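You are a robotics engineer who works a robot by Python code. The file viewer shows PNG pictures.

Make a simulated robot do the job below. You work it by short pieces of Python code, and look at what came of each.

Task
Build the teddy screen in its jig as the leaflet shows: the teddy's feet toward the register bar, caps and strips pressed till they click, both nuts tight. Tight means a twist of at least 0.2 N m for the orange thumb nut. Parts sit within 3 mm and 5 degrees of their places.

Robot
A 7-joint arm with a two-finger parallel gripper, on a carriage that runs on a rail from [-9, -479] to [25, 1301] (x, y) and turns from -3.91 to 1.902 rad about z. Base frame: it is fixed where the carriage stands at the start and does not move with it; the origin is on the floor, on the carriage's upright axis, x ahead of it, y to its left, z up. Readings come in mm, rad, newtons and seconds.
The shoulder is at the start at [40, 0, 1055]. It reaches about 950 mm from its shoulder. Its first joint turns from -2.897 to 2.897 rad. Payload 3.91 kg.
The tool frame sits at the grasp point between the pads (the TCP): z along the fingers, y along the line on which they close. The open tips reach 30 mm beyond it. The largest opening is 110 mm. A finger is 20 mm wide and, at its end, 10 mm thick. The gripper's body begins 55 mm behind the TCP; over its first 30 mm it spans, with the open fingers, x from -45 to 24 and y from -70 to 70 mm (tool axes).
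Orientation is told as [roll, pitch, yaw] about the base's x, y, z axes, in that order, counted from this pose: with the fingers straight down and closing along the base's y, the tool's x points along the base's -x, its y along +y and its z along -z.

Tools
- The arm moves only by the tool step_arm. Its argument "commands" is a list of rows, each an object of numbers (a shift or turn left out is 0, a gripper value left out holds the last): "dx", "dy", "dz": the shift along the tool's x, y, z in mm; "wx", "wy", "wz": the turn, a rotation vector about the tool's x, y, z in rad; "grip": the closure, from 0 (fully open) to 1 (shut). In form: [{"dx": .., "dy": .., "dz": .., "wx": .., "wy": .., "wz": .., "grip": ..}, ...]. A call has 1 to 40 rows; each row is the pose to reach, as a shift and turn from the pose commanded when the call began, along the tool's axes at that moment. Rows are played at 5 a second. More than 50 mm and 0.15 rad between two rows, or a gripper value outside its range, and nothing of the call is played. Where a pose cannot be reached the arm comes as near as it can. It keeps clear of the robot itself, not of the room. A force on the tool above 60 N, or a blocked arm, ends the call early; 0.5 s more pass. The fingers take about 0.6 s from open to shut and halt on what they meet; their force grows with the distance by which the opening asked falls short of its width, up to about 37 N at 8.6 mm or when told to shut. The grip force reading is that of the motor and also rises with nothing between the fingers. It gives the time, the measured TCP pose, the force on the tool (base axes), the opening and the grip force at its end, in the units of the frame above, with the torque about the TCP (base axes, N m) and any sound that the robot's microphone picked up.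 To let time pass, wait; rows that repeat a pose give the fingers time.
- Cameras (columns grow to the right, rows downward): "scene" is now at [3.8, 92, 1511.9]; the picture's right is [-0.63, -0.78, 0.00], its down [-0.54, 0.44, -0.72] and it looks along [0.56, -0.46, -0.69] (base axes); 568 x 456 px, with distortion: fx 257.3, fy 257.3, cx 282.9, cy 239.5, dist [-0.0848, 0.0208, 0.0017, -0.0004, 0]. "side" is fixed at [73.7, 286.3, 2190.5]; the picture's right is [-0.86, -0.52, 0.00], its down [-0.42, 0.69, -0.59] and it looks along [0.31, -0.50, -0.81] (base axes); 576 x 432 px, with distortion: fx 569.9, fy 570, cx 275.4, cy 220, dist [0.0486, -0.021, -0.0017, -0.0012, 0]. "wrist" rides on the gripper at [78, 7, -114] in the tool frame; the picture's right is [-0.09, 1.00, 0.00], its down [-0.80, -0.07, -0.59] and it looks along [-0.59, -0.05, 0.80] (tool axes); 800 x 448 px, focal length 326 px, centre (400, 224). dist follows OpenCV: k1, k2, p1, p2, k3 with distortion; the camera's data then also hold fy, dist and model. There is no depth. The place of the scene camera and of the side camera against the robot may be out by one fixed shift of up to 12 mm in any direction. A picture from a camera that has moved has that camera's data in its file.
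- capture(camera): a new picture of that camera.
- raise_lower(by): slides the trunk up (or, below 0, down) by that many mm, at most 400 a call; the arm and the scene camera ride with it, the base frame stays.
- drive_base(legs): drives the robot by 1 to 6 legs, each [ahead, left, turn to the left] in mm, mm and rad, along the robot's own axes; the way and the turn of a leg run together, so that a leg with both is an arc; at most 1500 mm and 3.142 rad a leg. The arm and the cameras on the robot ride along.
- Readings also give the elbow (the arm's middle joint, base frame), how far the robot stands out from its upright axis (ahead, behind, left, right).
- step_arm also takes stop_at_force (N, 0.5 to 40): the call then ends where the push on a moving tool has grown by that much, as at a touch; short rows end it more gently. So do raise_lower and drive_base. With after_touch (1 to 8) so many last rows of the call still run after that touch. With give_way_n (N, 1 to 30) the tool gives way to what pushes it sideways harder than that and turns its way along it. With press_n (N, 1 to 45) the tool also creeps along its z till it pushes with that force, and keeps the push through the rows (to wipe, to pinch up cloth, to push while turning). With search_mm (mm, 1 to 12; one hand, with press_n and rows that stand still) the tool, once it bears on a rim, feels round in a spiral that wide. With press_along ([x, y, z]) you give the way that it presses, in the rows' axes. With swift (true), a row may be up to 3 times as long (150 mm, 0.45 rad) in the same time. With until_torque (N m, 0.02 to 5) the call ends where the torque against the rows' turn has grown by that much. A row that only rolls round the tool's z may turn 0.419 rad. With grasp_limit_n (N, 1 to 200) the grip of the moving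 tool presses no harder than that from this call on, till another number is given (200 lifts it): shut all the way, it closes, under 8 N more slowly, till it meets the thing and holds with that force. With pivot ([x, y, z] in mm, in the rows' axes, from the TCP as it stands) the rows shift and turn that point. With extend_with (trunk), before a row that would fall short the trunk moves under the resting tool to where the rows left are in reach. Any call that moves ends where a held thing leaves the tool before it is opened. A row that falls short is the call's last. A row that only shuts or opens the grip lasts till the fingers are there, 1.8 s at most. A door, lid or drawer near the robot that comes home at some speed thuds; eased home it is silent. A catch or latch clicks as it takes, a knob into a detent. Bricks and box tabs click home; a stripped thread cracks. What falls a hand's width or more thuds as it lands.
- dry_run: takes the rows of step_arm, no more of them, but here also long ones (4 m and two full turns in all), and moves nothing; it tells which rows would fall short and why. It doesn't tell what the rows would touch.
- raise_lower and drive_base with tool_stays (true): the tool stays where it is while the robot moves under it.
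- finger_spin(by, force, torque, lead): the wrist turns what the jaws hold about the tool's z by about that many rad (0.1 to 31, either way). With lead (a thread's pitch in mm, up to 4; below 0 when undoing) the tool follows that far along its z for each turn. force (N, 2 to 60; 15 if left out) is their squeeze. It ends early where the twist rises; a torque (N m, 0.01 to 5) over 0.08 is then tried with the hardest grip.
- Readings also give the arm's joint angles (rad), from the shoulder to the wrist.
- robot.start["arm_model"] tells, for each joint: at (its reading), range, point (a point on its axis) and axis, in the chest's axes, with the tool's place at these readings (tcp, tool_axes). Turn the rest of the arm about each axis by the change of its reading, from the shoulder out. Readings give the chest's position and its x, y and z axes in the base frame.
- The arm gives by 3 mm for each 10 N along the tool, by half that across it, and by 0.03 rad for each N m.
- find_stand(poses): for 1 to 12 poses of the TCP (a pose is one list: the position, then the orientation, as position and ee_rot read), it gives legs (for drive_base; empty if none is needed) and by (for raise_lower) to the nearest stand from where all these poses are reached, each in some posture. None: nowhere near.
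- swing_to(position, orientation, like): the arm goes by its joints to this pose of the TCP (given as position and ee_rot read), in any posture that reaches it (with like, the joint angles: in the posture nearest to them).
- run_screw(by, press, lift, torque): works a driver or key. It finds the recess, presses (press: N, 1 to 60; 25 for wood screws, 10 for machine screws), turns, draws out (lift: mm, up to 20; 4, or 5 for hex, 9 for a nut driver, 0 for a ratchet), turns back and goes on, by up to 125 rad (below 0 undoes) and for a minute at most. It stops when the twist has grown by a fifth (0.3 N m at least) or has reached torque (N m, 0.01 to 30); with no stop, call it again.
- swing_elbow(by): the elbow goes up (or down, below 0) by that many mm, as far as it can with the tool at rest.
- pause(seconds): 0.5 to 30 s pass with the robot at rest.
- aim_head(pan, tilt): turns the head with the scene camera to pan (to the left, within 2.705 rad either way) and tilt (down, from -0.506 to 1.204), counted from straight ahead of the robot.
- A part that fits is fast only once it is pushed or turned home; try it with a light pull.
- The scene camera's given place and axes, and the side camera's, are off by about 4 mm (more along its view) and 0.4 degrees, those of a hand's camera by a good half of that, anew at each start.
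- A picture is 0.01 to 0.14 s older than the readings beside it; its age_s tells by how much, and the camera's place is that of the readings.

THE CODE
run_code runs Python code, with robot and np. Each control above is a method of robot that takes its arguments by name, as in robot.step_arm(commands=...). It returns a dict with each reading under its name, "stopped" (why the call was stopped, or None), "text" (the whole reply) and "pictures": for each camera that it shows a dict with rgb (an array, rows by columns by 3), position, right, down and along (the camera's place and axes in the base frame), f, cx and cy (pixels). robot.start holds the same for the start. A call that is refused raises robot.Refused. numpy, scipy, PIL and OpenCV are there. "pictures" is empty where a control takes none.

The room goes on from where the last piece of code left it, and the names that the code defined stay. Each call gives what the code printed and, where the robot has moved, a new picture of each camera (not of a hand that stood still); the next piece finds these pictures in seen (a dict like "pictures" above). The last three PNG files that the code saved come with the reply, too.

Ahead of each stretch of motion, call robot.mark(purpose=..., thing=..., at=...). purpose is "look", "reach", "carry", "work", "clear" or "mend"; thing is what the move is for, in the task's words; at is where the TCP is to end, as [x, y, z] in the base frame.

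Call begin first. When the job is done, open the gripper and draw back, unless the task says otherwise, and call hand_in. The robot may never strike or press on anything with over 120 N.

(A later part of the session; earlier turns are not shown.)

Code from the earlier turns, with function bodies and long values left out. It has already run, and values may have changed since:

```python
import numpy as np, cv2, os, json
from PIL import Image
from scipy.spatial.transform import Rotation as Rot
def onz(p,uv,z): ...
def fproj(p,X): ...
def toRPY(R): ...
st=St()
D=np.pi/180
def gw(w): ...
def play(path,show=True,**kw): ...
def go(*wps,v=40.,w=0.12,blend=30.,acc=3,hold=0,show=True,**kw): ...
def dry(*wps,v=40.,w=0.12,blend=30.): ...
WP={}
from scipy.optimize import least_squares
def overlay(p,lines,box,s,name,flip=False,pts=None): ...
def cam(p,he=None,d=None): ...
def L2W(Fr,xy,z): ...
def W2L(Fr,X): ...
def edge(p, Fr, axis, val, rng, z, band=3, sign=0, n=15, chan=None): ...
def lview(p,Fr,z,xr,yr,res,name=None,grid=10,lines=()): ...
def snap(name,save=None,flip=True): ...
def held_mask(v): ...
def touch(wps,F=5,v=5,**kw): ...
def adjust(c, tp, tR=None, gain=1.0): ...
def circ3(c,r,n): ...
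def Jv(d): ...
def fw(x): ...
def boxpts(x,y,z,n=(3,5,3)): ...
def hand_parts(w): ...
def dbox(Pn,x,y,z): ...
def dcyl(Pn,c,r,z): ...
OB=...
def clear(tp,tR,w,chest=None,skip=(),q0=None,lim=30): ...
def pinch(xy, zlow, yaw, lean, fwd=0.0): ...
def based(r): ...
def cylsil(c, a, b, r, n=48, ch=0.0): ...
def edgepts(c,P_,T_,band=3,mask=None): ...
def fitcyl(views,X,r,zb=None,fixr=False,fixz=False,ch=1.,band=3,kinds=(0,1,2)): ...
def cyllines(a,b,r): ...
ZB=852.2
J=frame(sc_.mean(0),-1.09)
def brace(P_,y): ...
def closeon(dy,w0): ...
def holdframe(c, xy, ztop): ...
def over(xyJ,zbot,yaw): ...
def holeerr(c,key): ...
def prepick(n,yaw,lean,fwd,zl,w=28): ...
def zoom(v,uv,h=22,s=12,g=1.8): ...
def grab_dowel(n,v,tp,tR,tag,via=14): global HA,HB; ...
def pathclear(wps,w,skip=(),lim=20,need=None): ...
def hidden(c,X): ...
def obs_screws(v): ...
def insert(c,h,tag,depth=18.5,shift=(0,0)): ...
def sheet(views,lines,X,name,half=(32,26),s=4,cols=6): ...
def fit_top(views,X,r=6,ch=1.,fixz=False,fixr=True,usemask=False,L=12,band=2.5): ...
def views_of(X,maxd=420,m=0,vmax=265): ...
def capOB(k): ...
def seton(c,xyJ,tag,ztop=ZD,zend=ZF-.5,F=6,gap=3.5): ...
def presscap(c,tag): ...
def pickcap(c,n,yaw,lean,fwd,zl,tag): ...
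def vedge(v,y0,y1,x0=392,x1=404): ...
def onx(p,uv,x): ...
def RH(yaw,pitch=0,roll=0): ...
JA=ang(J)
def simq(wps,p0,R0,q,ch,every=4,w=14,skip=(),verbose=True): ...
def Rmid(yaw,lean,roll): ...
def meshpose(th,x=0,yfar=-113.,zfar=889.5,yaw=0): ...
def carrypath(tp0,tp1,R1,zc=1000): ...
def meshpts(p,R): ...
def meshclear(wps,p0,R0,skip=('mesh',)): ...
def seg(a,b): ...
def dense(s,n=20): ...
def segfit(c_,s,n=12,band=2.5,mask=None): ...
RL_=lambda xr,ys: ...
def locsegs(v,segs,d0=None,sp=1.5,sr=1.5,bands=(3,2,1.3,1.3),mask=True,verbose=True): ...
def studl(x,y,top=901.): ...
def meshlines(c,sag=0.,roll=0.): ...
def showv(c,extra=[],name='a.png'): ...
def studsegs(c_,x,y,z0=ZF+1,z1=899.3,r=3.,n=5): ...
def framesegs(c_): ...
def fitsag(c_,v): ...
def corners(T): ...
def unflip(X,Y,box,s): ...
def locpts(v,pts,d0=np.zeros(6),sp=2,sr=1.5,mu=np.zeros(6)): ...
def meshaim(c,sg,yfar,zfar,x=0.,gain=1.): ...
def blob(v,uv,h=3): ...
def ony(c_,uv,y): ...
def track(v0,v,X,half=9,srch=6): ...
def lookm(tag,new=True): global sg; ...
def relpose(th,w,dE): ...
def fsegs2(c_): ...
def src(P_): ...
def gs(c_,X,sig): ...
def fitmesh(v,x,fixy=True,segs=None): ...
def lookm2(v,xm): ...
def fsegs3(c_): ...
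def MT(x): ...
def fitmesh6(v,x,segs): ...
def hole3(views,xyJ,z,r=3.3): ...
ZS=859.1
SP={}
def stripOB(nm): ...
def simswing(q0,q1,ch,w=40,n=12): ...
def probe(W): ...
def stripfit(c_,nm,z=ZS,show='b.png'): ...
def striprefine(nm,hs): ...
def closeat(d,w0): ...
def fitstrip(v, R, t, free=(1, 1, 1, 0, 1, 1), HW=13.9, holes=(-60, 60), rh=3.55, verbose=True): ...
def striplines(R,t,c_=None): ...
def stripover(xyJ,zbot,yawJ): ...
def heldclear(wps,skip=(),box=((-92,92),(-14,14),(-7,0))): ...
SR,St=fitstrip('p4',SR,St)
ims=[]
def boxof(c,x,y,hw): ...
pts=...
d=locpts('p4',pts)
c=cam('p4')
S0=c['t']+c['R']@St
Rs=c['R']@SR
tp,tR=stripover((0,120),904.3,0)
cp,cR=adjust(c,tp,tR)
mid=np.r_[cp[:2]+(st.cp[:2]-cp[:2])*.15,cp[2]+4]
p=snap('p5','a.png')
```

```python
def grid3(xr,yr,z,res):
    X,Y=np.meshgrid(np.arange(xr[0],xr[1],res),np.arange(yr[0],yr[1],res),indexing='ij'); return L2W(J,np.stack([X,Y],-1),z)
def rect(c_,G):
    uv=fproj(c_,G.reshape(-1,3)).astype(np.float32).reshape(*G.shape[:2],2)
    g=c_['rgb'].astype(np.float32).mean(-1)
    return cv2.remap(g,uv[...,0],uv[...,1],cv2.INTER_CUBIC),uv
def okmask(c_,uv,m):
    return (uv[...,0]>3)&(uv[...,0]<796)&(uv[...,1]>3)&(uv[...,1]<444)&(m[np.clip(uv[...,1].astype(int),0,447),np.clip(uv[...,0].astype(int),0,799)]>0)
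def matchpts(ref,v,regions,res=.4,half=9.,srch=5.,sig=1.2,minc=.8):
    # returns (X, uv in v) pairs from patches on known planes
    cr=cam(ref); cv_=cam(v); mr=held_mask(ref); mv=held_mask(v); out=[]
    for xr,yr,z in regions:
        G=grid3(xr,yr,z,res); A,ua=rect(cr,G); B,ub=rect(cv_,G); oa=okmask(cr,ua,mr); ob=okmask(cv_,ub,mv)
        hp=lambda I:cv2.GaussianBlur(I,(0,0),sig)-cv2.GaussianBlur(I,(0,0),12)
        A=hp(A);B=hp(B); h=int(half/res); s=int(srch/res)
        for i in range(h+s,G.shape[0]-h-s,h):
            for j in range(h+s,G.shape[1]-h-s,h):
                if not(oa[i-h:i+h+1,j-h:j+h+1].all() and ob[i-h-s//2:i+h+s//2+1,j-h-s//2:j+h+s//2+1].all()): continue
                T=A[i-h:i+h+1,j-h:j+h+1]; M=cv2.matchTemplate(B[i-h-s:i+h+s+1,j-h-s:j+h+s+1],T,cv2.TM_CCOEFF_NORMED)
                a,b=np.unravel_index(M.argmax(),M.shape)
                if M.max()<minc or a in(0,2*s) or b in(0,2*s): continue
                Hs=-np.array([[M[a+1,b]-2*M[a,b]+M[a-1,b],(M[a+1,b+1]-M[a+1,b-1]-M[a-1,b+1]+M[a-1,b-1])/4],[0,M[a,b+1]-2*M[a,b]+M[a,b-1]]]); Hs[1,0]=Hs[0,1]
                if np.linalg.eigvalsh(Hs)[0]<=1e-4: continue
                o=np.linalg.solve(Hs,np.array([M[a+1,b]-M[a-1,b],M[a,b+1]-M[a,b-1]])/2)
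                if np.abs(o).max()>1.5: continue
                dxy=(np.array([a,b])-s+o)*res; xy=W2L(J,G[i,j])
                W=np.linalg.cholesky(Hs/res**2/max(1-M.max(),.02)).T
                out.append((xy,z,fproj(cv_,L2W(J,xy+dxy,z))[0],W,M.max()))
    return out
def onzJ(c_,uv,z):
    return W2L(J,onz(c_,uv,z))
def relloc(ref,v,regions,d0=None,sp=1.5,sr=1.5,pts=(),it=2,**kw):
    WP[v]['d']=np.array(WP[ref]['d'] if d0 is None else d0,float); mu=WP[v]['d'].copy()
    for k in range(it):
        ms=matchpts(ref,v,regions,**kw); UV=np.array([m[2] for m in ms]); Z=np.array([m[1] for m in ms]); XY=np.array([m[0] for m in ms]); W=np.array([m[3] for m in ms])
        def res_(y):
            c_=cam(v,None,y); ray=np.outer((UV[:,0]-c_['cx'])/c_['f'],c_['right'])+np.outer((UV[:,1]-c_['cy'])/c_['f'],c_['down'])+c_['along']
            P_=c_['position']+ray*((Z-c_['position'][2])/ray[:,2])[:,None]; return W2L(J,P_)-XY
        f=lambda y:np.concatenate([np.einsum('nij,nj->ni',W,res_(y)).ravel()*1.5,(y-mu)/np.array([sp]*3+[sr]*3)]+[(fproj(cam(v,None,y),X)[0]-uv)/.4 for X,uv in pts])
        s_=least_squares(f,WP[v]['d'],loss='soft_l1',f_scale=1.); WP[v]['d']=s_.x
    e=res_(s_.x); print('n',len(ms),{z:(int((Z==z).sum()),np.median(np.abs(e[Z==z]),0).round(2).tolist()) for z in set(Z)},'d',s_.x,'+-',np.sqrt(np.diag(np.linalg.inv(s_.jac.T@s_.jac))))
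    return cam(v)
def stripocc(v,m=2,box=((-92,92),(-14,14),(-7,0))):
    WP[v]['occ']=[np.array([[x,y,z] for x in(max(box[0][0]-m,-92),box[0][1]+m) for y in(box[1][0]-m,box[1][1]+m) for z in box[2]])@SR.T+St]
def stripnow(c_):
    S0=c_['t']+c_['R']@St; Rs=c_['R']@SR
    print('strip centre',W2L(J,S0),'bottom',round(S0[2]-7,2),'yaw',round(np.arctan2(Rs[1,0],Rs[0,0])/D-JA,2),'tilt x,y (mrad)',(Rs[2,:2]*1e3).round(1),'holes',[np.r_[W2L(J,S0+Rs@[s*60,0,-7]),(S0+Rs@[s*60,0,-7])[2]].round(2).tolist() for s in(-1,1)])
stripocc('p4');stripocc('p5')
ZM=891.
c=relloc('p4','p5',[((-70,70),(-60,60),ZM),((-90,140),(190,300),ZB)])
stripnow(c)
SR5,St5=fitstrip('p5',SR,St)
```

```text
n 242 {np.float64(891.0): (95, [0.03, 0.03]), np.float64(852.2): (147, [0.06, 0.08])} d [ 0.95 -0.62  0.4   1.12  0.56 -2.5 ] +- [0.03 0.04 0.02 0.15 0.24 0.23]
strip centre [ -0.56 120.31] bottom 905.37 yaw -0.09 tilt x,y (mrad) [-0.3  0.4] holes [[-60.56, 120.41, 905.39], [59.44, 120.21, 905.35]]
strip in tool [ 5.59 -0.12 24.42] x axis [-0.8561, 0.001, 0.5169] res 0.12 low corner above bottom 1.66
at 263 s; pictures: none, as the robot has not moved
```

```python
cp=st.cp+Jv([0.6,-0.3,0]) if 0 else st.cp+np.r_[L2W(J,(0.6,-0.3),0)[:2]-L2W(J,(0,0),0)[:2],0]
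robot.mark(purpose='carry',thing='blue strip',at=(cp-[0,0,12.4]).round(1).tolist())
r=touch([(cp-[0,0,2],None),(cp-[0,0,13.5],None)],F=6,v=6)
p=snap('p6','a.png'); stripocc('p6')
c=relloc('p5','p6',[((-70,70),(-60,60),ZM),((-90,140),(190,300),ZB)])
stripnow(c); print(r.get('heard'))
fitstrip('p6',SR,St);
```

```text
t 264.7 p [493.2, -359.7, 926.5] rpy [0.007, -0.543, -0.025] F [-0.7, -0.5, 0.9] T [0.02, -0.01, -0.02] w 26.8 ff 36.5 stop stopped in row 3: the force on the tool changed by as much as was asked; the commanded pose now lies on the row's line, as far along as the tool got
    joints allow a turn about the tool's z of : [4.363, -3.84]
    heard : snap
    stopped in row 3 : the force on the tool changed by as much as was asked; the commanded pose now lies on the row's line, as far along as the tool got
  snap p6 [ 493.34 -359.1   925.77] [  0.42 -31.1   -1.44] -cmd [ 0.14  0.6  -0.73] [-0.3 -2.  -2.1]
n 271 {np.float64(891.0): (110, [0.04, 0.02]), np.float64(852.2): (161, [0.05, 0.04])} d [ 1.48  0.06 -0.5   1.28  0.89 -1.83] +- [0.02 0.03 0.01 0.13 0.19 0.2 ]
strip centre [  0.08 119.33] bottom 894.18 yaw -0.17 tilt x,y (mrad) [0.8 1.5] holes [[-59.92, 119.52, 894.13], [60.08, 119.17, 894.23]]
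snap
strip in tool [ 5.64  0.08 24.18] x axis [-0.855, 0.0018, 0.5187] res 0.21 low corner above bottom 1.47
at 265 s; pictures: scene, wrist, side, a.png
```

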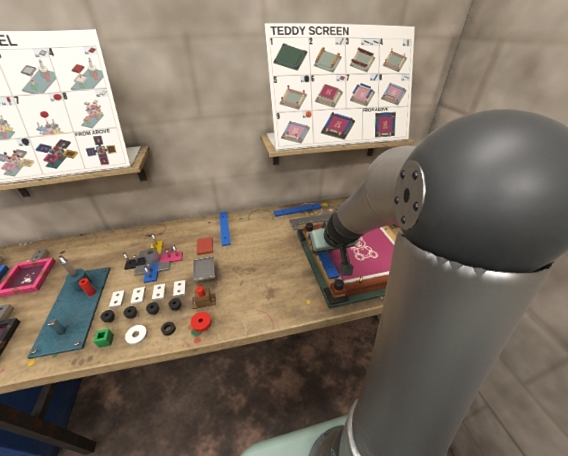

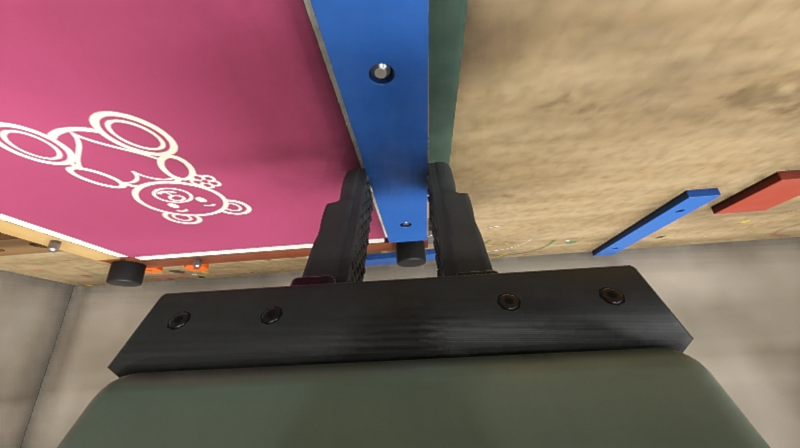

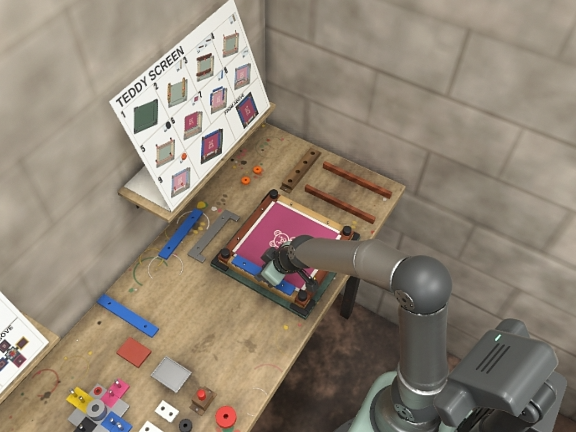

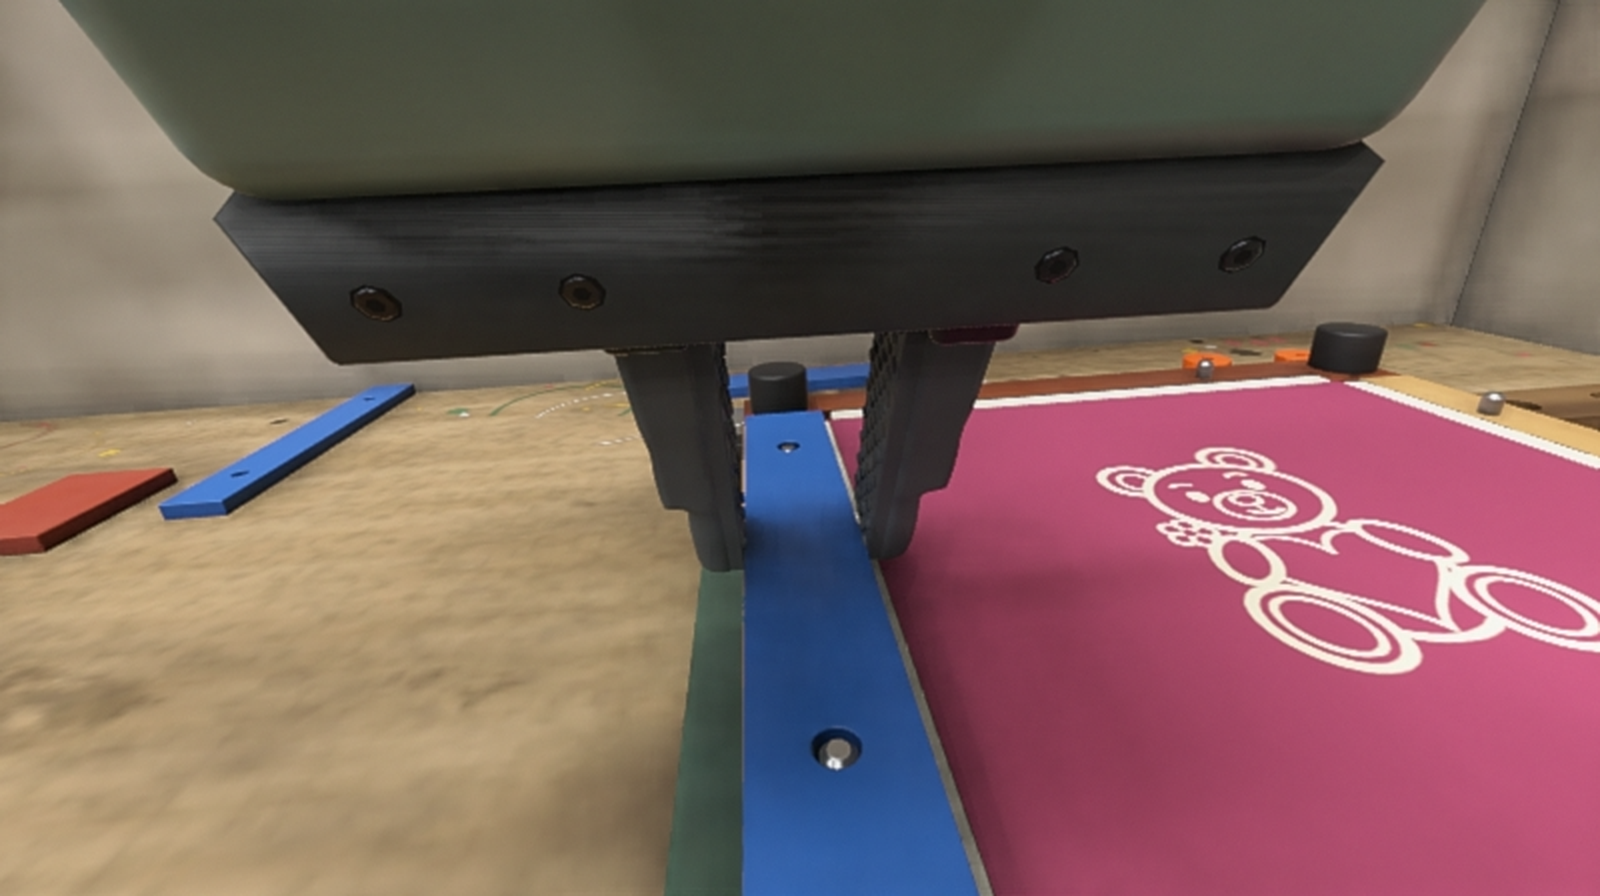

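```python
z0=st.cp[2]
robot.mark(purpose='work',thing='blue strip',at=(st.cp-[0,0,1]).round(1).tolist())
r=touch([(st.cp-[0,0,7],None)],F=18,v=2.5)
p=snap('p7'); stripocc('p7')
c=relloc('p6','p7',[((-70,70),(-60,60),ZM),((-90,140),(190,300),ZB)])
S_=fitstrip('p7',SR,St); SR0,St0=SR,St; SR,St=S_; stripnow(c); print(r.get('heard'))
```

```text
t 265.8 p [493.0, -359.7, 926.4] rpy [0.007, -0.552, -0.026] F [-1.0, 1.9, 16.6] T [0.06, -0.11, 0.0] w 26.8 ff 36.7 stop None
    joints allow a turn about the tool's z of : [4.363, -3.84]
  snap p7 [ 492.5  -359.02  925.65] [  0.4  -31.57  -1.45] -cmd [-0.7   0.68  6.15] [ -0.7 -10.3  -2.5]
n 280 {np.float64(891.0): (110, [0.02, 0.01]), np.float64(852.2): (170, [0.03, 0.04])} d [ 2.1  -0.04 -0.52  1.17  0.26 -1.54] +- [0.02 0.03 0.01 0.12 0.18 0.19]
strip in tool [ 5.53  0.06 24.32] x axis [-0.8512, 0.002, 0.5248] res 0.29 low corner above bottom 1.52
strip centre [ -0.29 119.54] bottom 894.51 yaw -0.12 tilt x,y (mrad) [-1.7  1.2] holes [[-60.3, 119.68, 894.62], [59.7, 119.42, 894.41]]
None
at 266 s; pictures: scene, wrist, side
```

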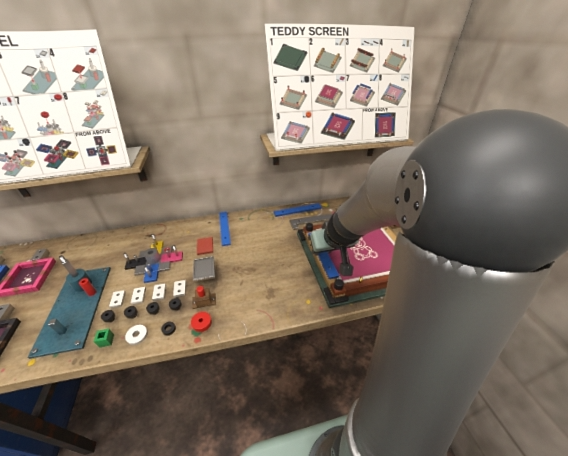

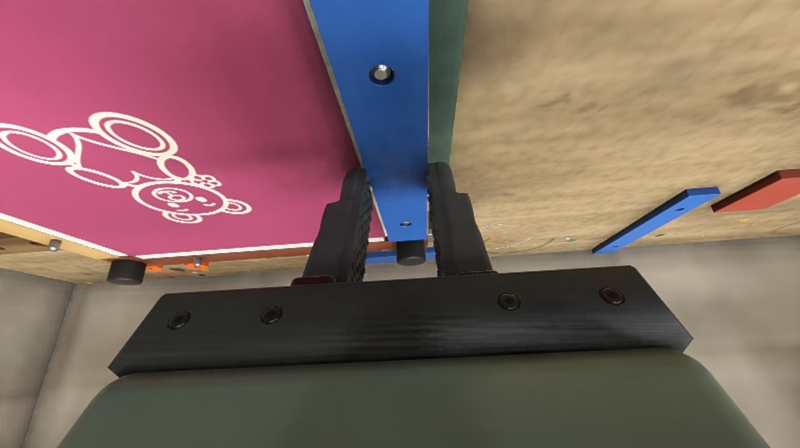

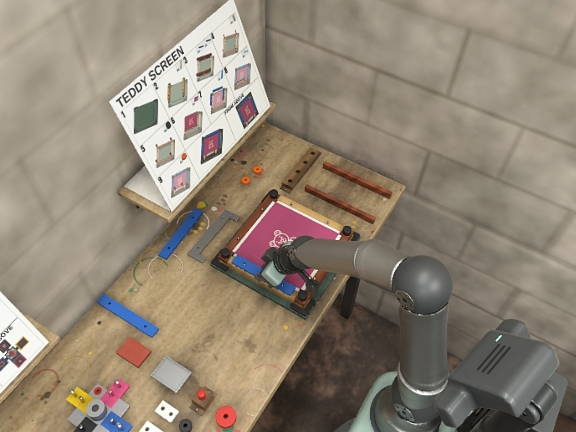

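```python
r=go((np.r_[st.cp[:2],z0+1.3],None),v=8,acc=1,hold=2)
p=snap('p8','a.png'); stripocc('p8')
c=relloc('p7','p8',[((-90,140),(190,300),ZB)])
S_=fitstrip('p8',SR,St); SR,St=S_; stripnow(c); print(r.get('heard'))
ims=[]
for v in('p6','p7','p8'):
    ims.append(np.vstack([overlay(cam(v),[],(350,45,410,105),7,None,flip=True),overlay(cam(v),[],(375,205,435,265),7,None,flip=True)]))
Image.fromarray(np.hstack(ims)).save('b.png')
```

```text
t 266.6 p [493.4, -359.5, 926.8] rpy [0.007, -0.544, -0.023] F [-0.5, -0.3, -1.7] T [-0.02, -0.09, -0.01] w 26.8 ff 36.7 stop None
    mean force : [-0.07, -0.63, -2.88]
    joints allow a turn about the tool's z of : [4.363, -3.84]
   meas-cmd [ 0.2  0.2 -1. ] [-0.0006, -0.0033, -0.0001] q [0.183, 0.126, -0.115, 2.225, 0.552, 0.309, -0.761] elbow [121.4, -270.3, 1328.8] chest [-3.5, -250.3, 955.0]
  snap p8 [ 493.42 -358.48  925.64] [  0.4  -31.13  -1.39] -cmd [ 0.22  1.22 -2.16] [-0.6 -2.6 -1.5]
n 170 {np.float64(852.2): (170, [0.02, 0.03])} d [ 1.56 -0.38 -0.11  0.86  0.26 -1.73] +- [0.1  0.1  0.12 0.45 0.45 0.48]
strip in tool [ 5.53  0.03 24.28] x axis [-0.8542, 0.0012, 0.52] res 0.2 low corner above bottom 1.5
strip centre [ -0.12 119.71] bottom 894.89 yaw -0.13 tilt x,y (mrad) [-3.8  0.8] holes [[-60.15, 119.85, 895.12], [59.85, 119.58, 894.66]]
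None
at 267 s; pictures: scene, wrist, side, a.png, b.png
```

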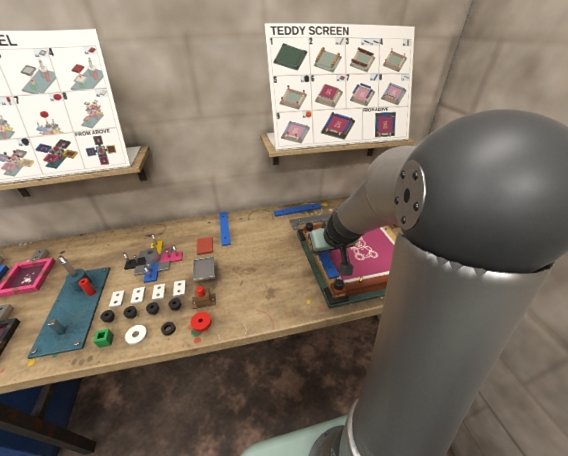

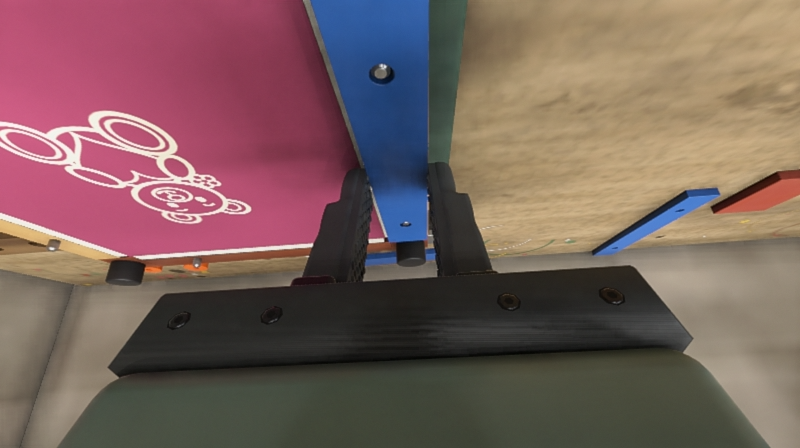

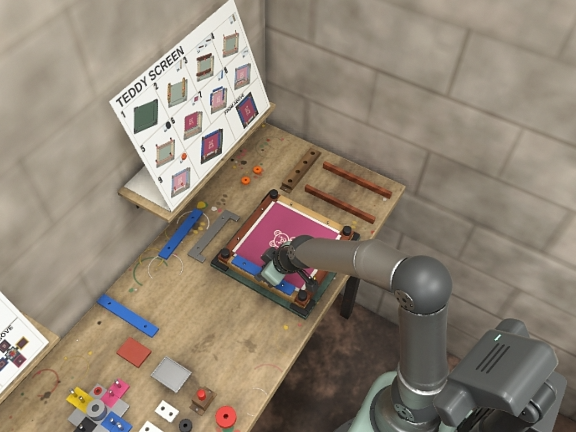

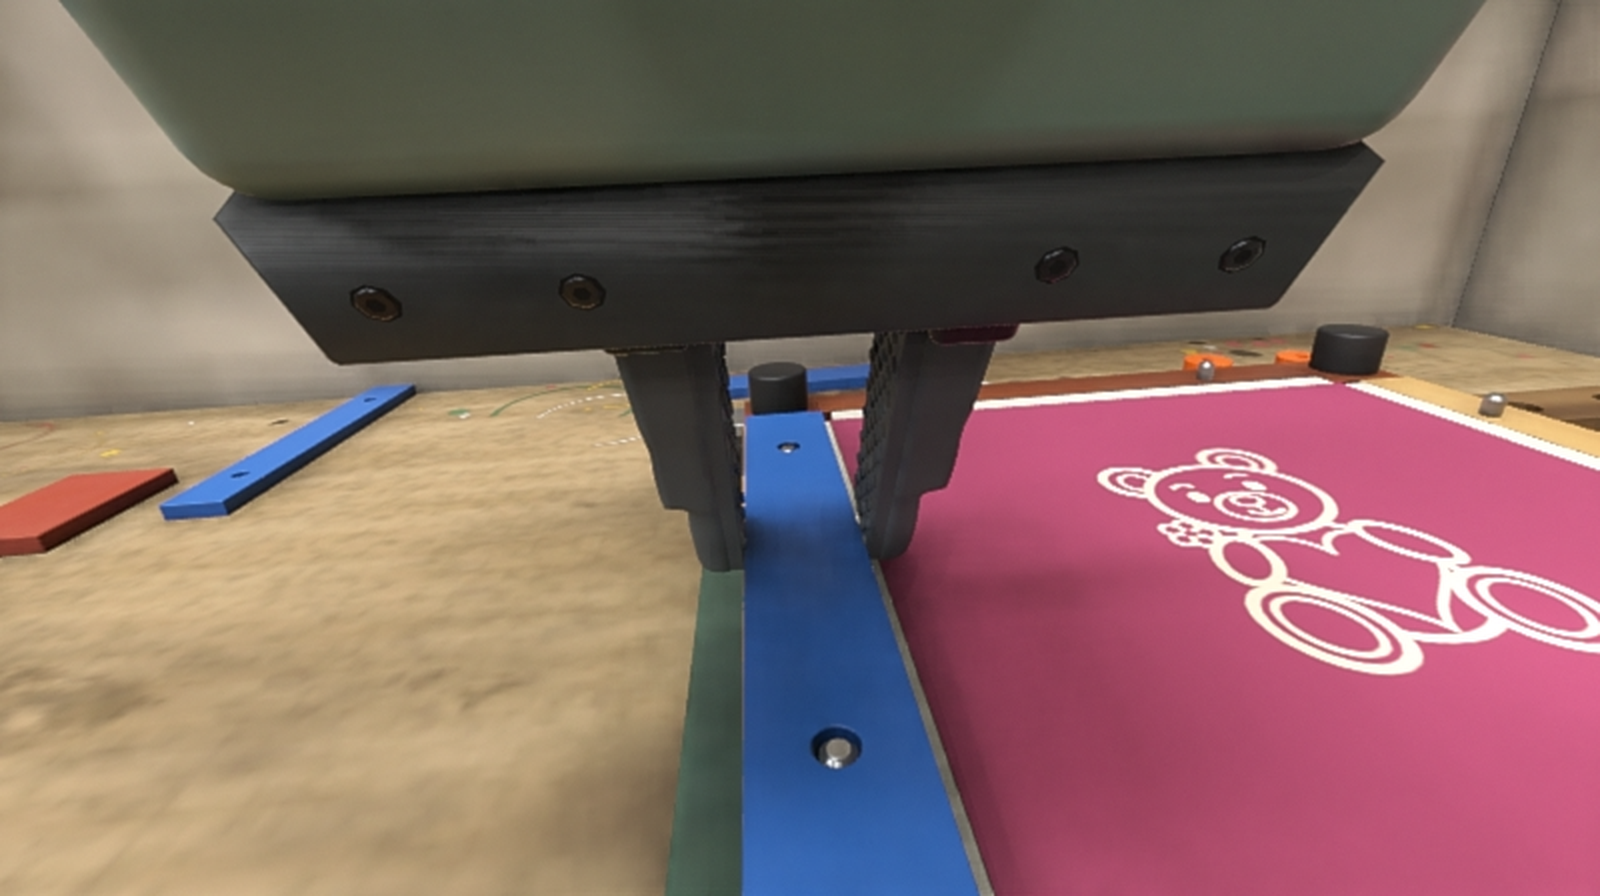

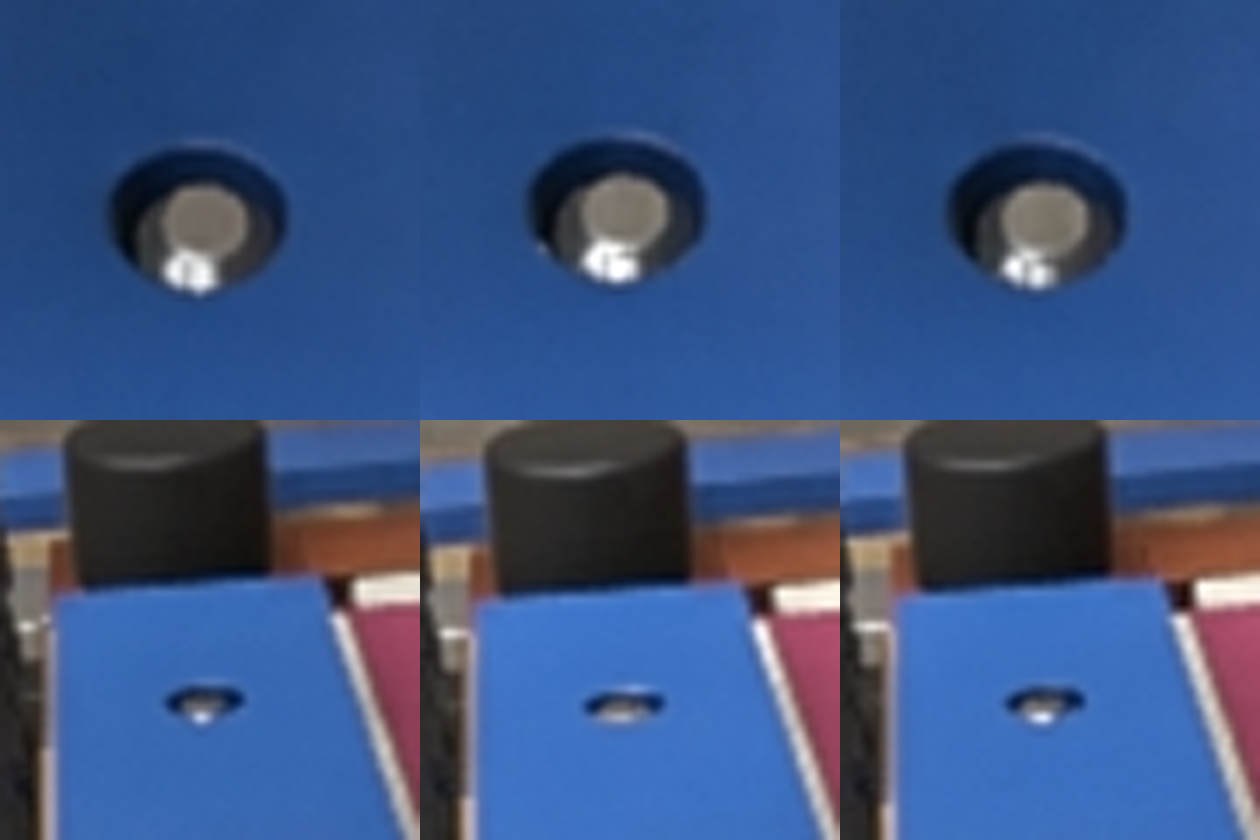

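```python
OB['sL']=lambda P_:dbox(P_,(-92,92),(106,134),(893,901.5))
xy=L2W(J,SP['b1'][0],0)[:2]
gp,gR=pinch(xy,854,JA+SP['b1'][1],31,2)
hov=gp+[0,0,22]
rel=np.r_[st.cp[:2],z0+.2]
up=rel+[3,2,38]
mid=np.r_[(up[:2]*.35+hov[:2]*.65),950]
W=[(up,None,gw(44)),(mid,gR,gw(44)),(hov,gR,gw(44))]
pathclear(W,44,skip=('sL','frame','steel','b1'))
dry(*W)
robot.mark(purpose='clear',thing='blue strip',at=up.round(1).tolist())
play([(rel,st.cR,1.0),(rel,st.cR,gw(36)),(rel,st.cR,gw(40))])
robot.mark(purpose='reach',thing='blue strip',at=gp.round(1).tolist())
r=go(*W,v=45,blend=25,hold=1)
p=snap('q1','a.png'); p['occ']=[]
```

```text
clear: [] q[-0.36, 0.73, -0.16, 1.32, -0.07, 0.57, 0.33] e0.0 reach631
13 every row is in reach
t 267.5 p [492.6, -359.0, 926.7] rpy [0.005, -0.545, -0.024] F [0.6, 0.3, -0.4] T [0.03, 0.04, -0.02] w 39.7 ff 0.1 stop None
    mean force : [-0.26, 0.05, 0.02]
    joints allow a turn about the tool's z of : [4.363, -3.84]
   meas-cmd [-0.6  0.7  0. ] [-0.0023, -0.0042, -0.0022] q [0.183, 0.122, -0.115, 2.227, 0.553, 0.307, -0.763] elbow [112.6, -269.3, 1327.4] chest [-3.5, -250.3, 955.2]
t 270.4 p [740.8, -92.0, 906.4] rpy [0.005, -0.545, -0.024] F [-1.5, 0.4, -0.2] T [0.03, -0.04, 0.02] w 43.6 ff 0.1 stop None
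    joints allow a turn about the tool's z of : [3.316, -3.84]
   meas-cmd [0.64 3.15 1.25] [0.0042, -0.004, -0.0025] q [-0.415, 0.747, -0.251, 1.312, 0.045, 0.571, 0.262] elbow [302.8, -144.4, 1209.3] chest [-3.6, -250.3, 955.2]
  snap q1 [740.66 -92.66 905.49] [  0.34 -31.2   -1.35] -cmd [0.49 2.49 0.34] [ 4.9 -3.7 -1.7]
at 270 s; pictures: scene, wrist, side, a.png
```

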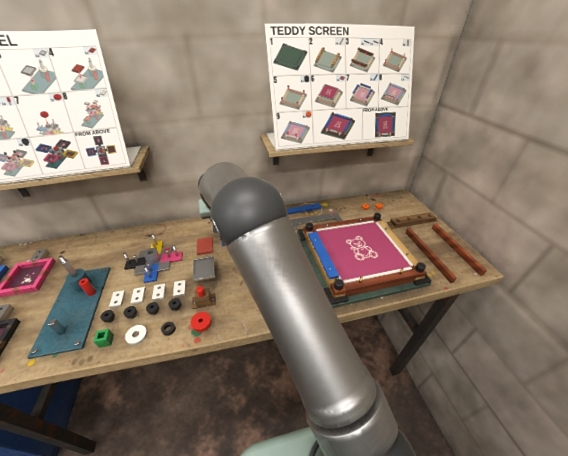

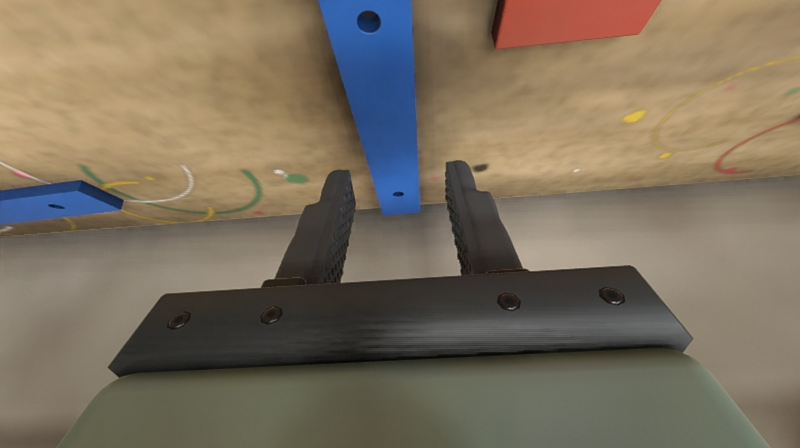

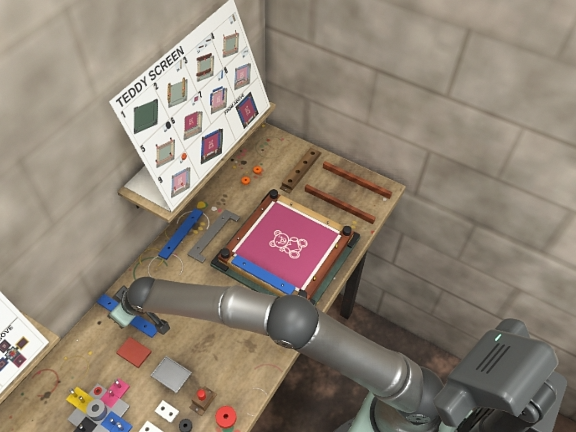

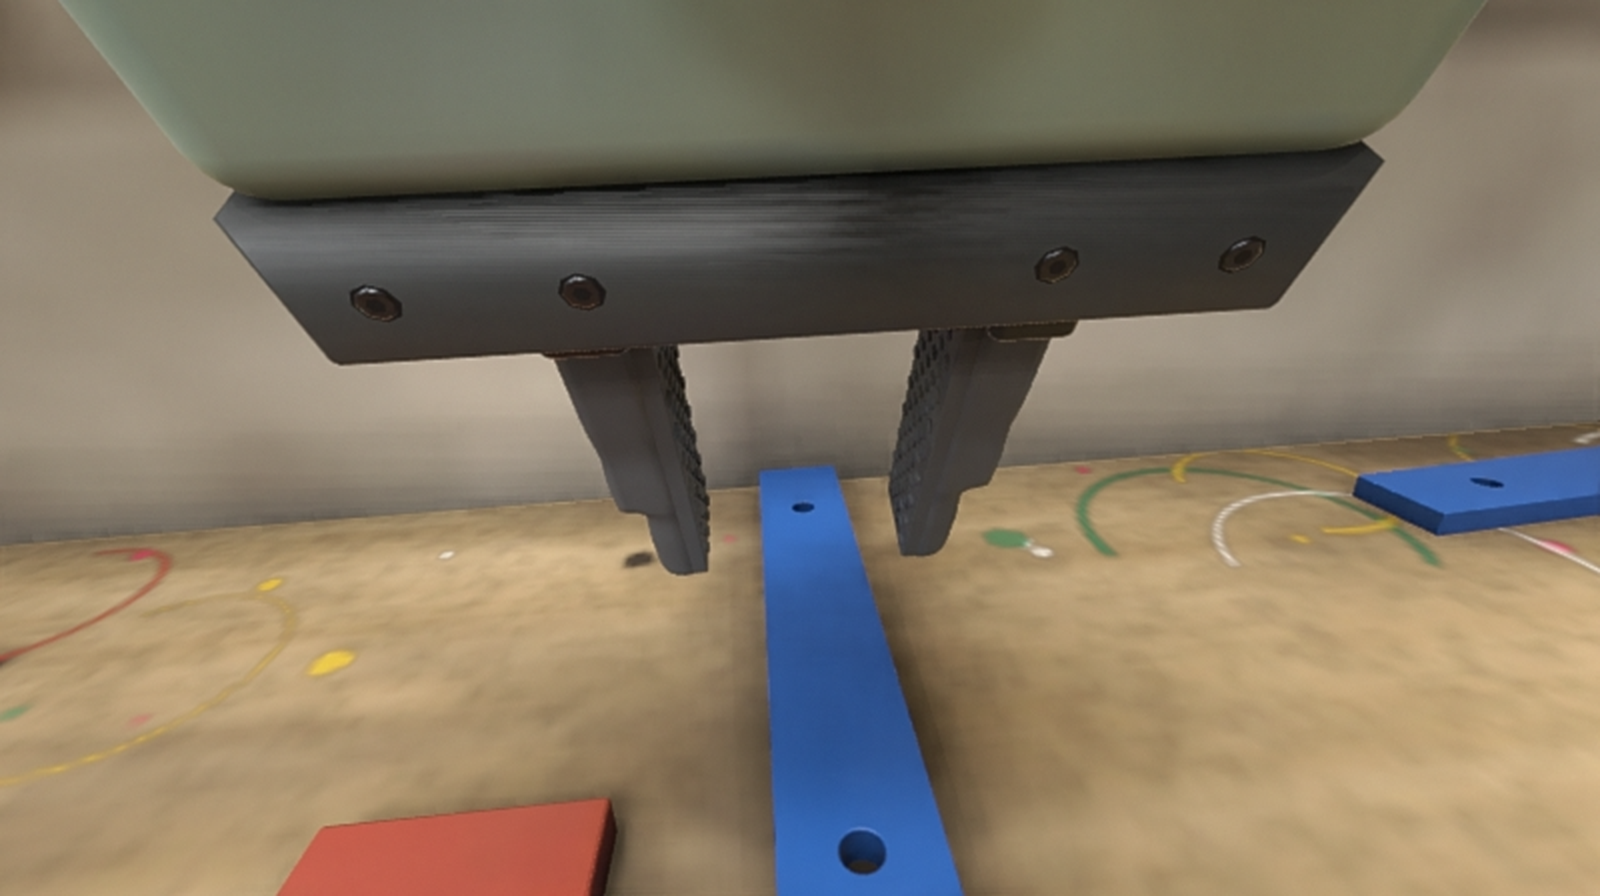

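```python
def relstrip(v,nm,fit=fitstrip):
    c_=cam(v); c0,a0=SP[nm]; Rw=Rot.from_rotvec([0,0,(JA+a0)*D]).as_matrix(); X=L2W(J,c0,ZS)
    R,t=c_['R'].T@Rw,c_['R'].T@(X-c_['t'])
    R,t=fit(v,R,t,verbose=False); R,t=fit(v,R,t)
    # the hand's pose if the strip is where SP says
    Rh=Rw@R.T; th=X-Rh@t; print('hand',th,toRPY(Rh)/D,'minus reading',th-c_['t'])
    return dict(t=th,R=Rh,SR=R,St=t)
h=relstrip('q1','b1')
overlay(cam('q1'),striplines(h['SR'],h['St'],cam('q1')),(300,0,500,240),4,'b.png',flip=True);
print(gp,toRPY(gR)/D)
```

```text
strip in tool [17.73 -3.64 42.06] x axis [-0.8537, -0.0003, 0.5207] res 0.2 low corner above bottom 23.05
hand [741.31 -91.76 904.26] [  0.34 -31.38  -1.24] minus reading [ 0.66  0.9  -1.24]
[740.16 -95.15 883.15] [ -0.   -31.    -1.08]
at 270 s; pictures: b.png
```

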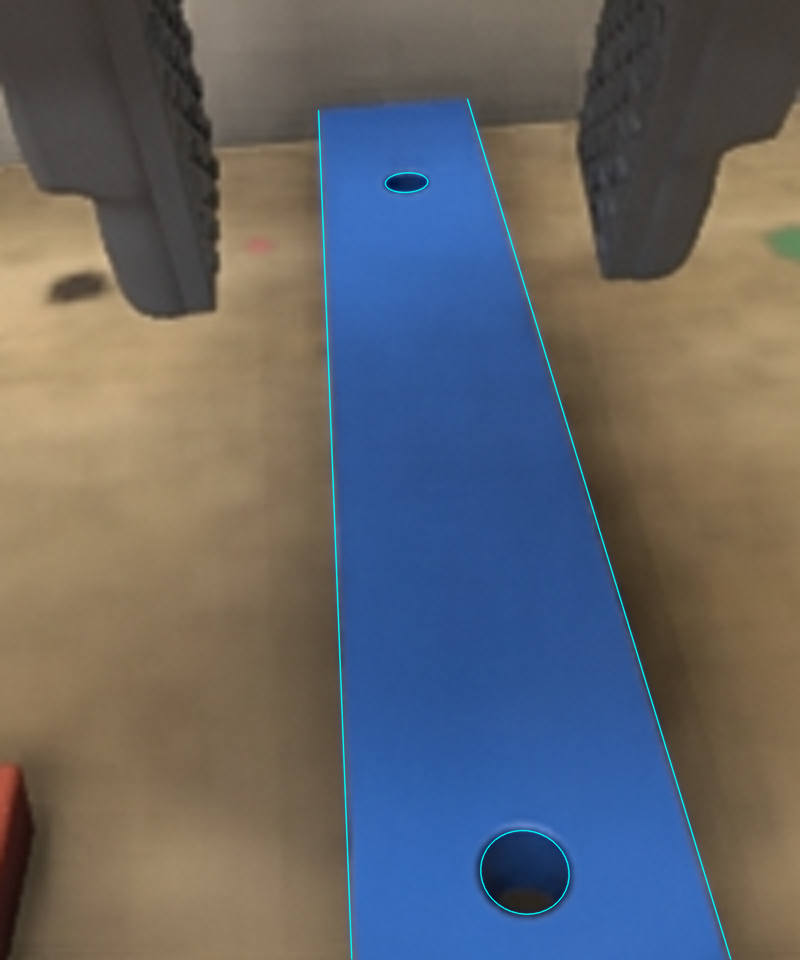

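```python
cp,cR=adjust(h,gp+[0,0,1.0],gR)
r=touch([(cp+[0,0,8],cR,gw(40)),(cp,cR,gw(39))],F=5,v=8)
p=snap('q2','a.png'); p['occ']=[]
h=relstrip('q2','b1')
```

```text
t 271.7 p [739.9, -98.0, 885.5] rpy [-0.003, -0.533, -0.019] F [-0.8, -0.4, 1.1] T [0.01, -0.06, -0.02] w 40.6 ff 0.1 stop None
    joints allow a turn about the tool's z of : [3.316, -3.84]
  snap q2 [739.8  -97.48 884.99] [ -0.12 -30.56  -1.11] -cmd [ 0.78  1.06 -0.05] [ 3.2  0.9 -1.3]
strip in tool [ 6.38  1.43 25.87] x axis [-0.8603, -0.0005, 0.5098] res 0.12 low corner above bottom 3.33
hand [740.29 -96.54 884.62] [ -0.12 -30.65  -0.99] minus reading [ 0.49  0.94 -0.38]
at 272 s; pictures: scene, wrist, side, a.png
```

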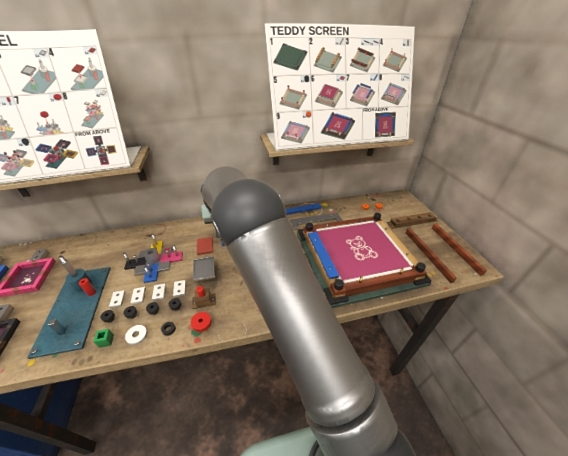

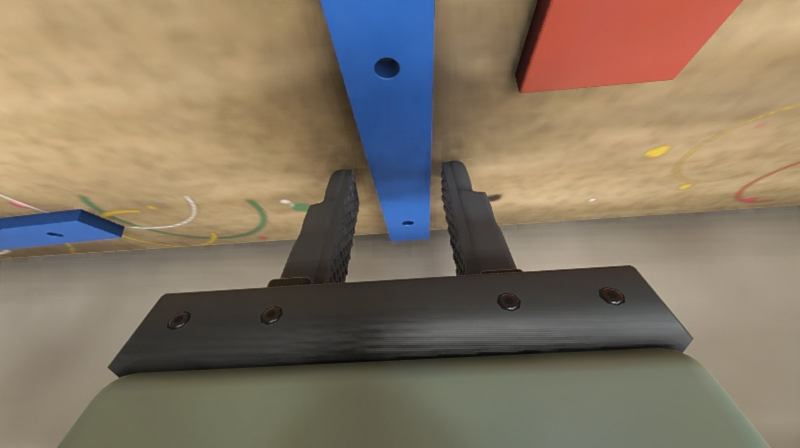

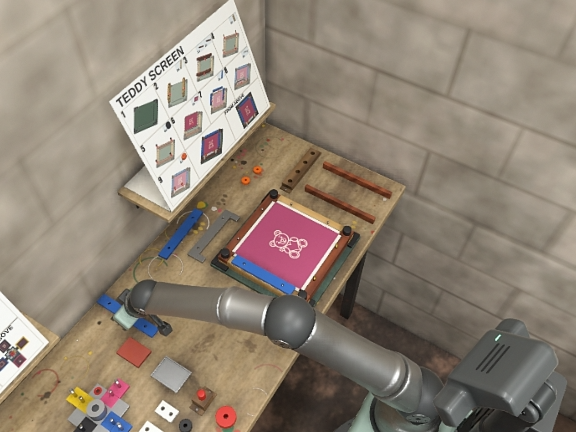

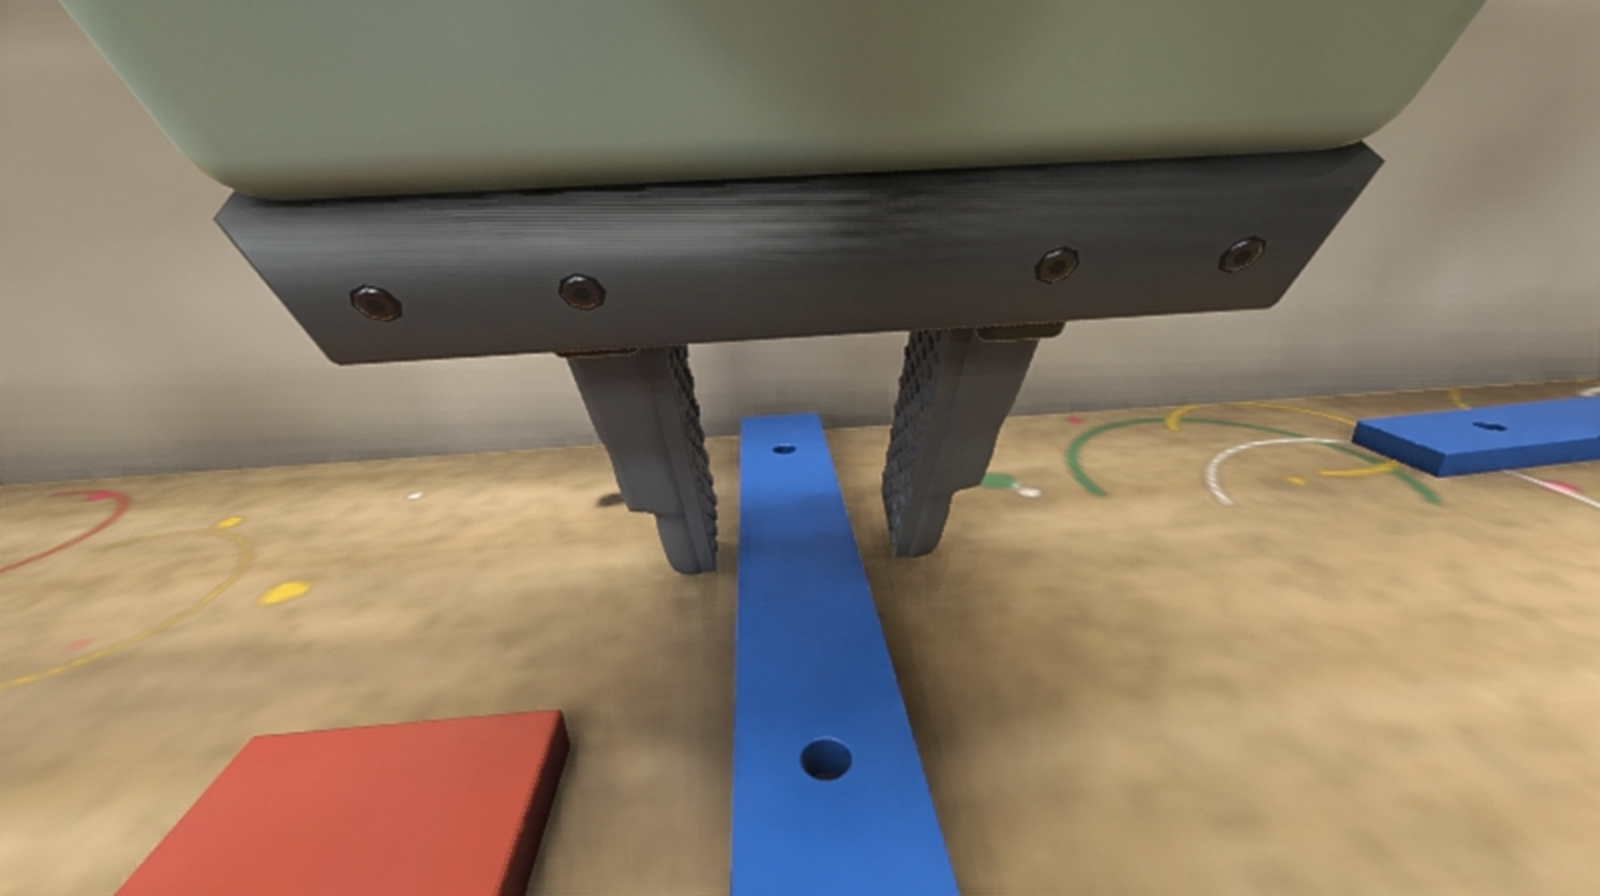

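```python
r=closeat(np.array([0,1.4,-1.3]),28)
p=snap('q3','a.png'); p['occ']=[]
SR,St=fitstrip('q3',SR,St); SR,St=fitstrip('q3',SR,St)
```

```text
t 273.2 p [739.1, -94.4, 884.5] rpy [-0.003, -0.533, -0.019] F [0.9, -0.4, -0.4] T [-0.02, 0.02, 0.02] w 26.7 ff 35.8 stop None
    mean force : [-0.12, 0.04, 0.07]
    joints allow a turn about the tool's z of : [3.316, -3.84]
   meas-cmd [0.08 2.74 0.76] [0.0025, 0.0014, -0.0014] q [-0.412, 0.77, -0.248, 1.332, 0.045, 0.541, 0.262] elbow [308.1, -144.0, 1204.9] chest [-3.6, -250.3, 955.2]
  snap q3 [739.04 -94.06 883.94] [ -0.08 -30.53  -1.11] -cmd [0.02 3.08 0.2 ] [ 3.9  1.4 -0.9]
strip in tool [ 5.33 -0.1  25.26] x axis [-0.86, -0.0016, 0.5104] res 0.16 low corner above bottom 2.26
strip in tool [ 5.34 -0.1  25.26] x axis [-0.86, -0.0016, 0.5103] res 0.16 low corner above bottom 2.27
at 273 s; pictures: scene, wrist, side, a.png
```

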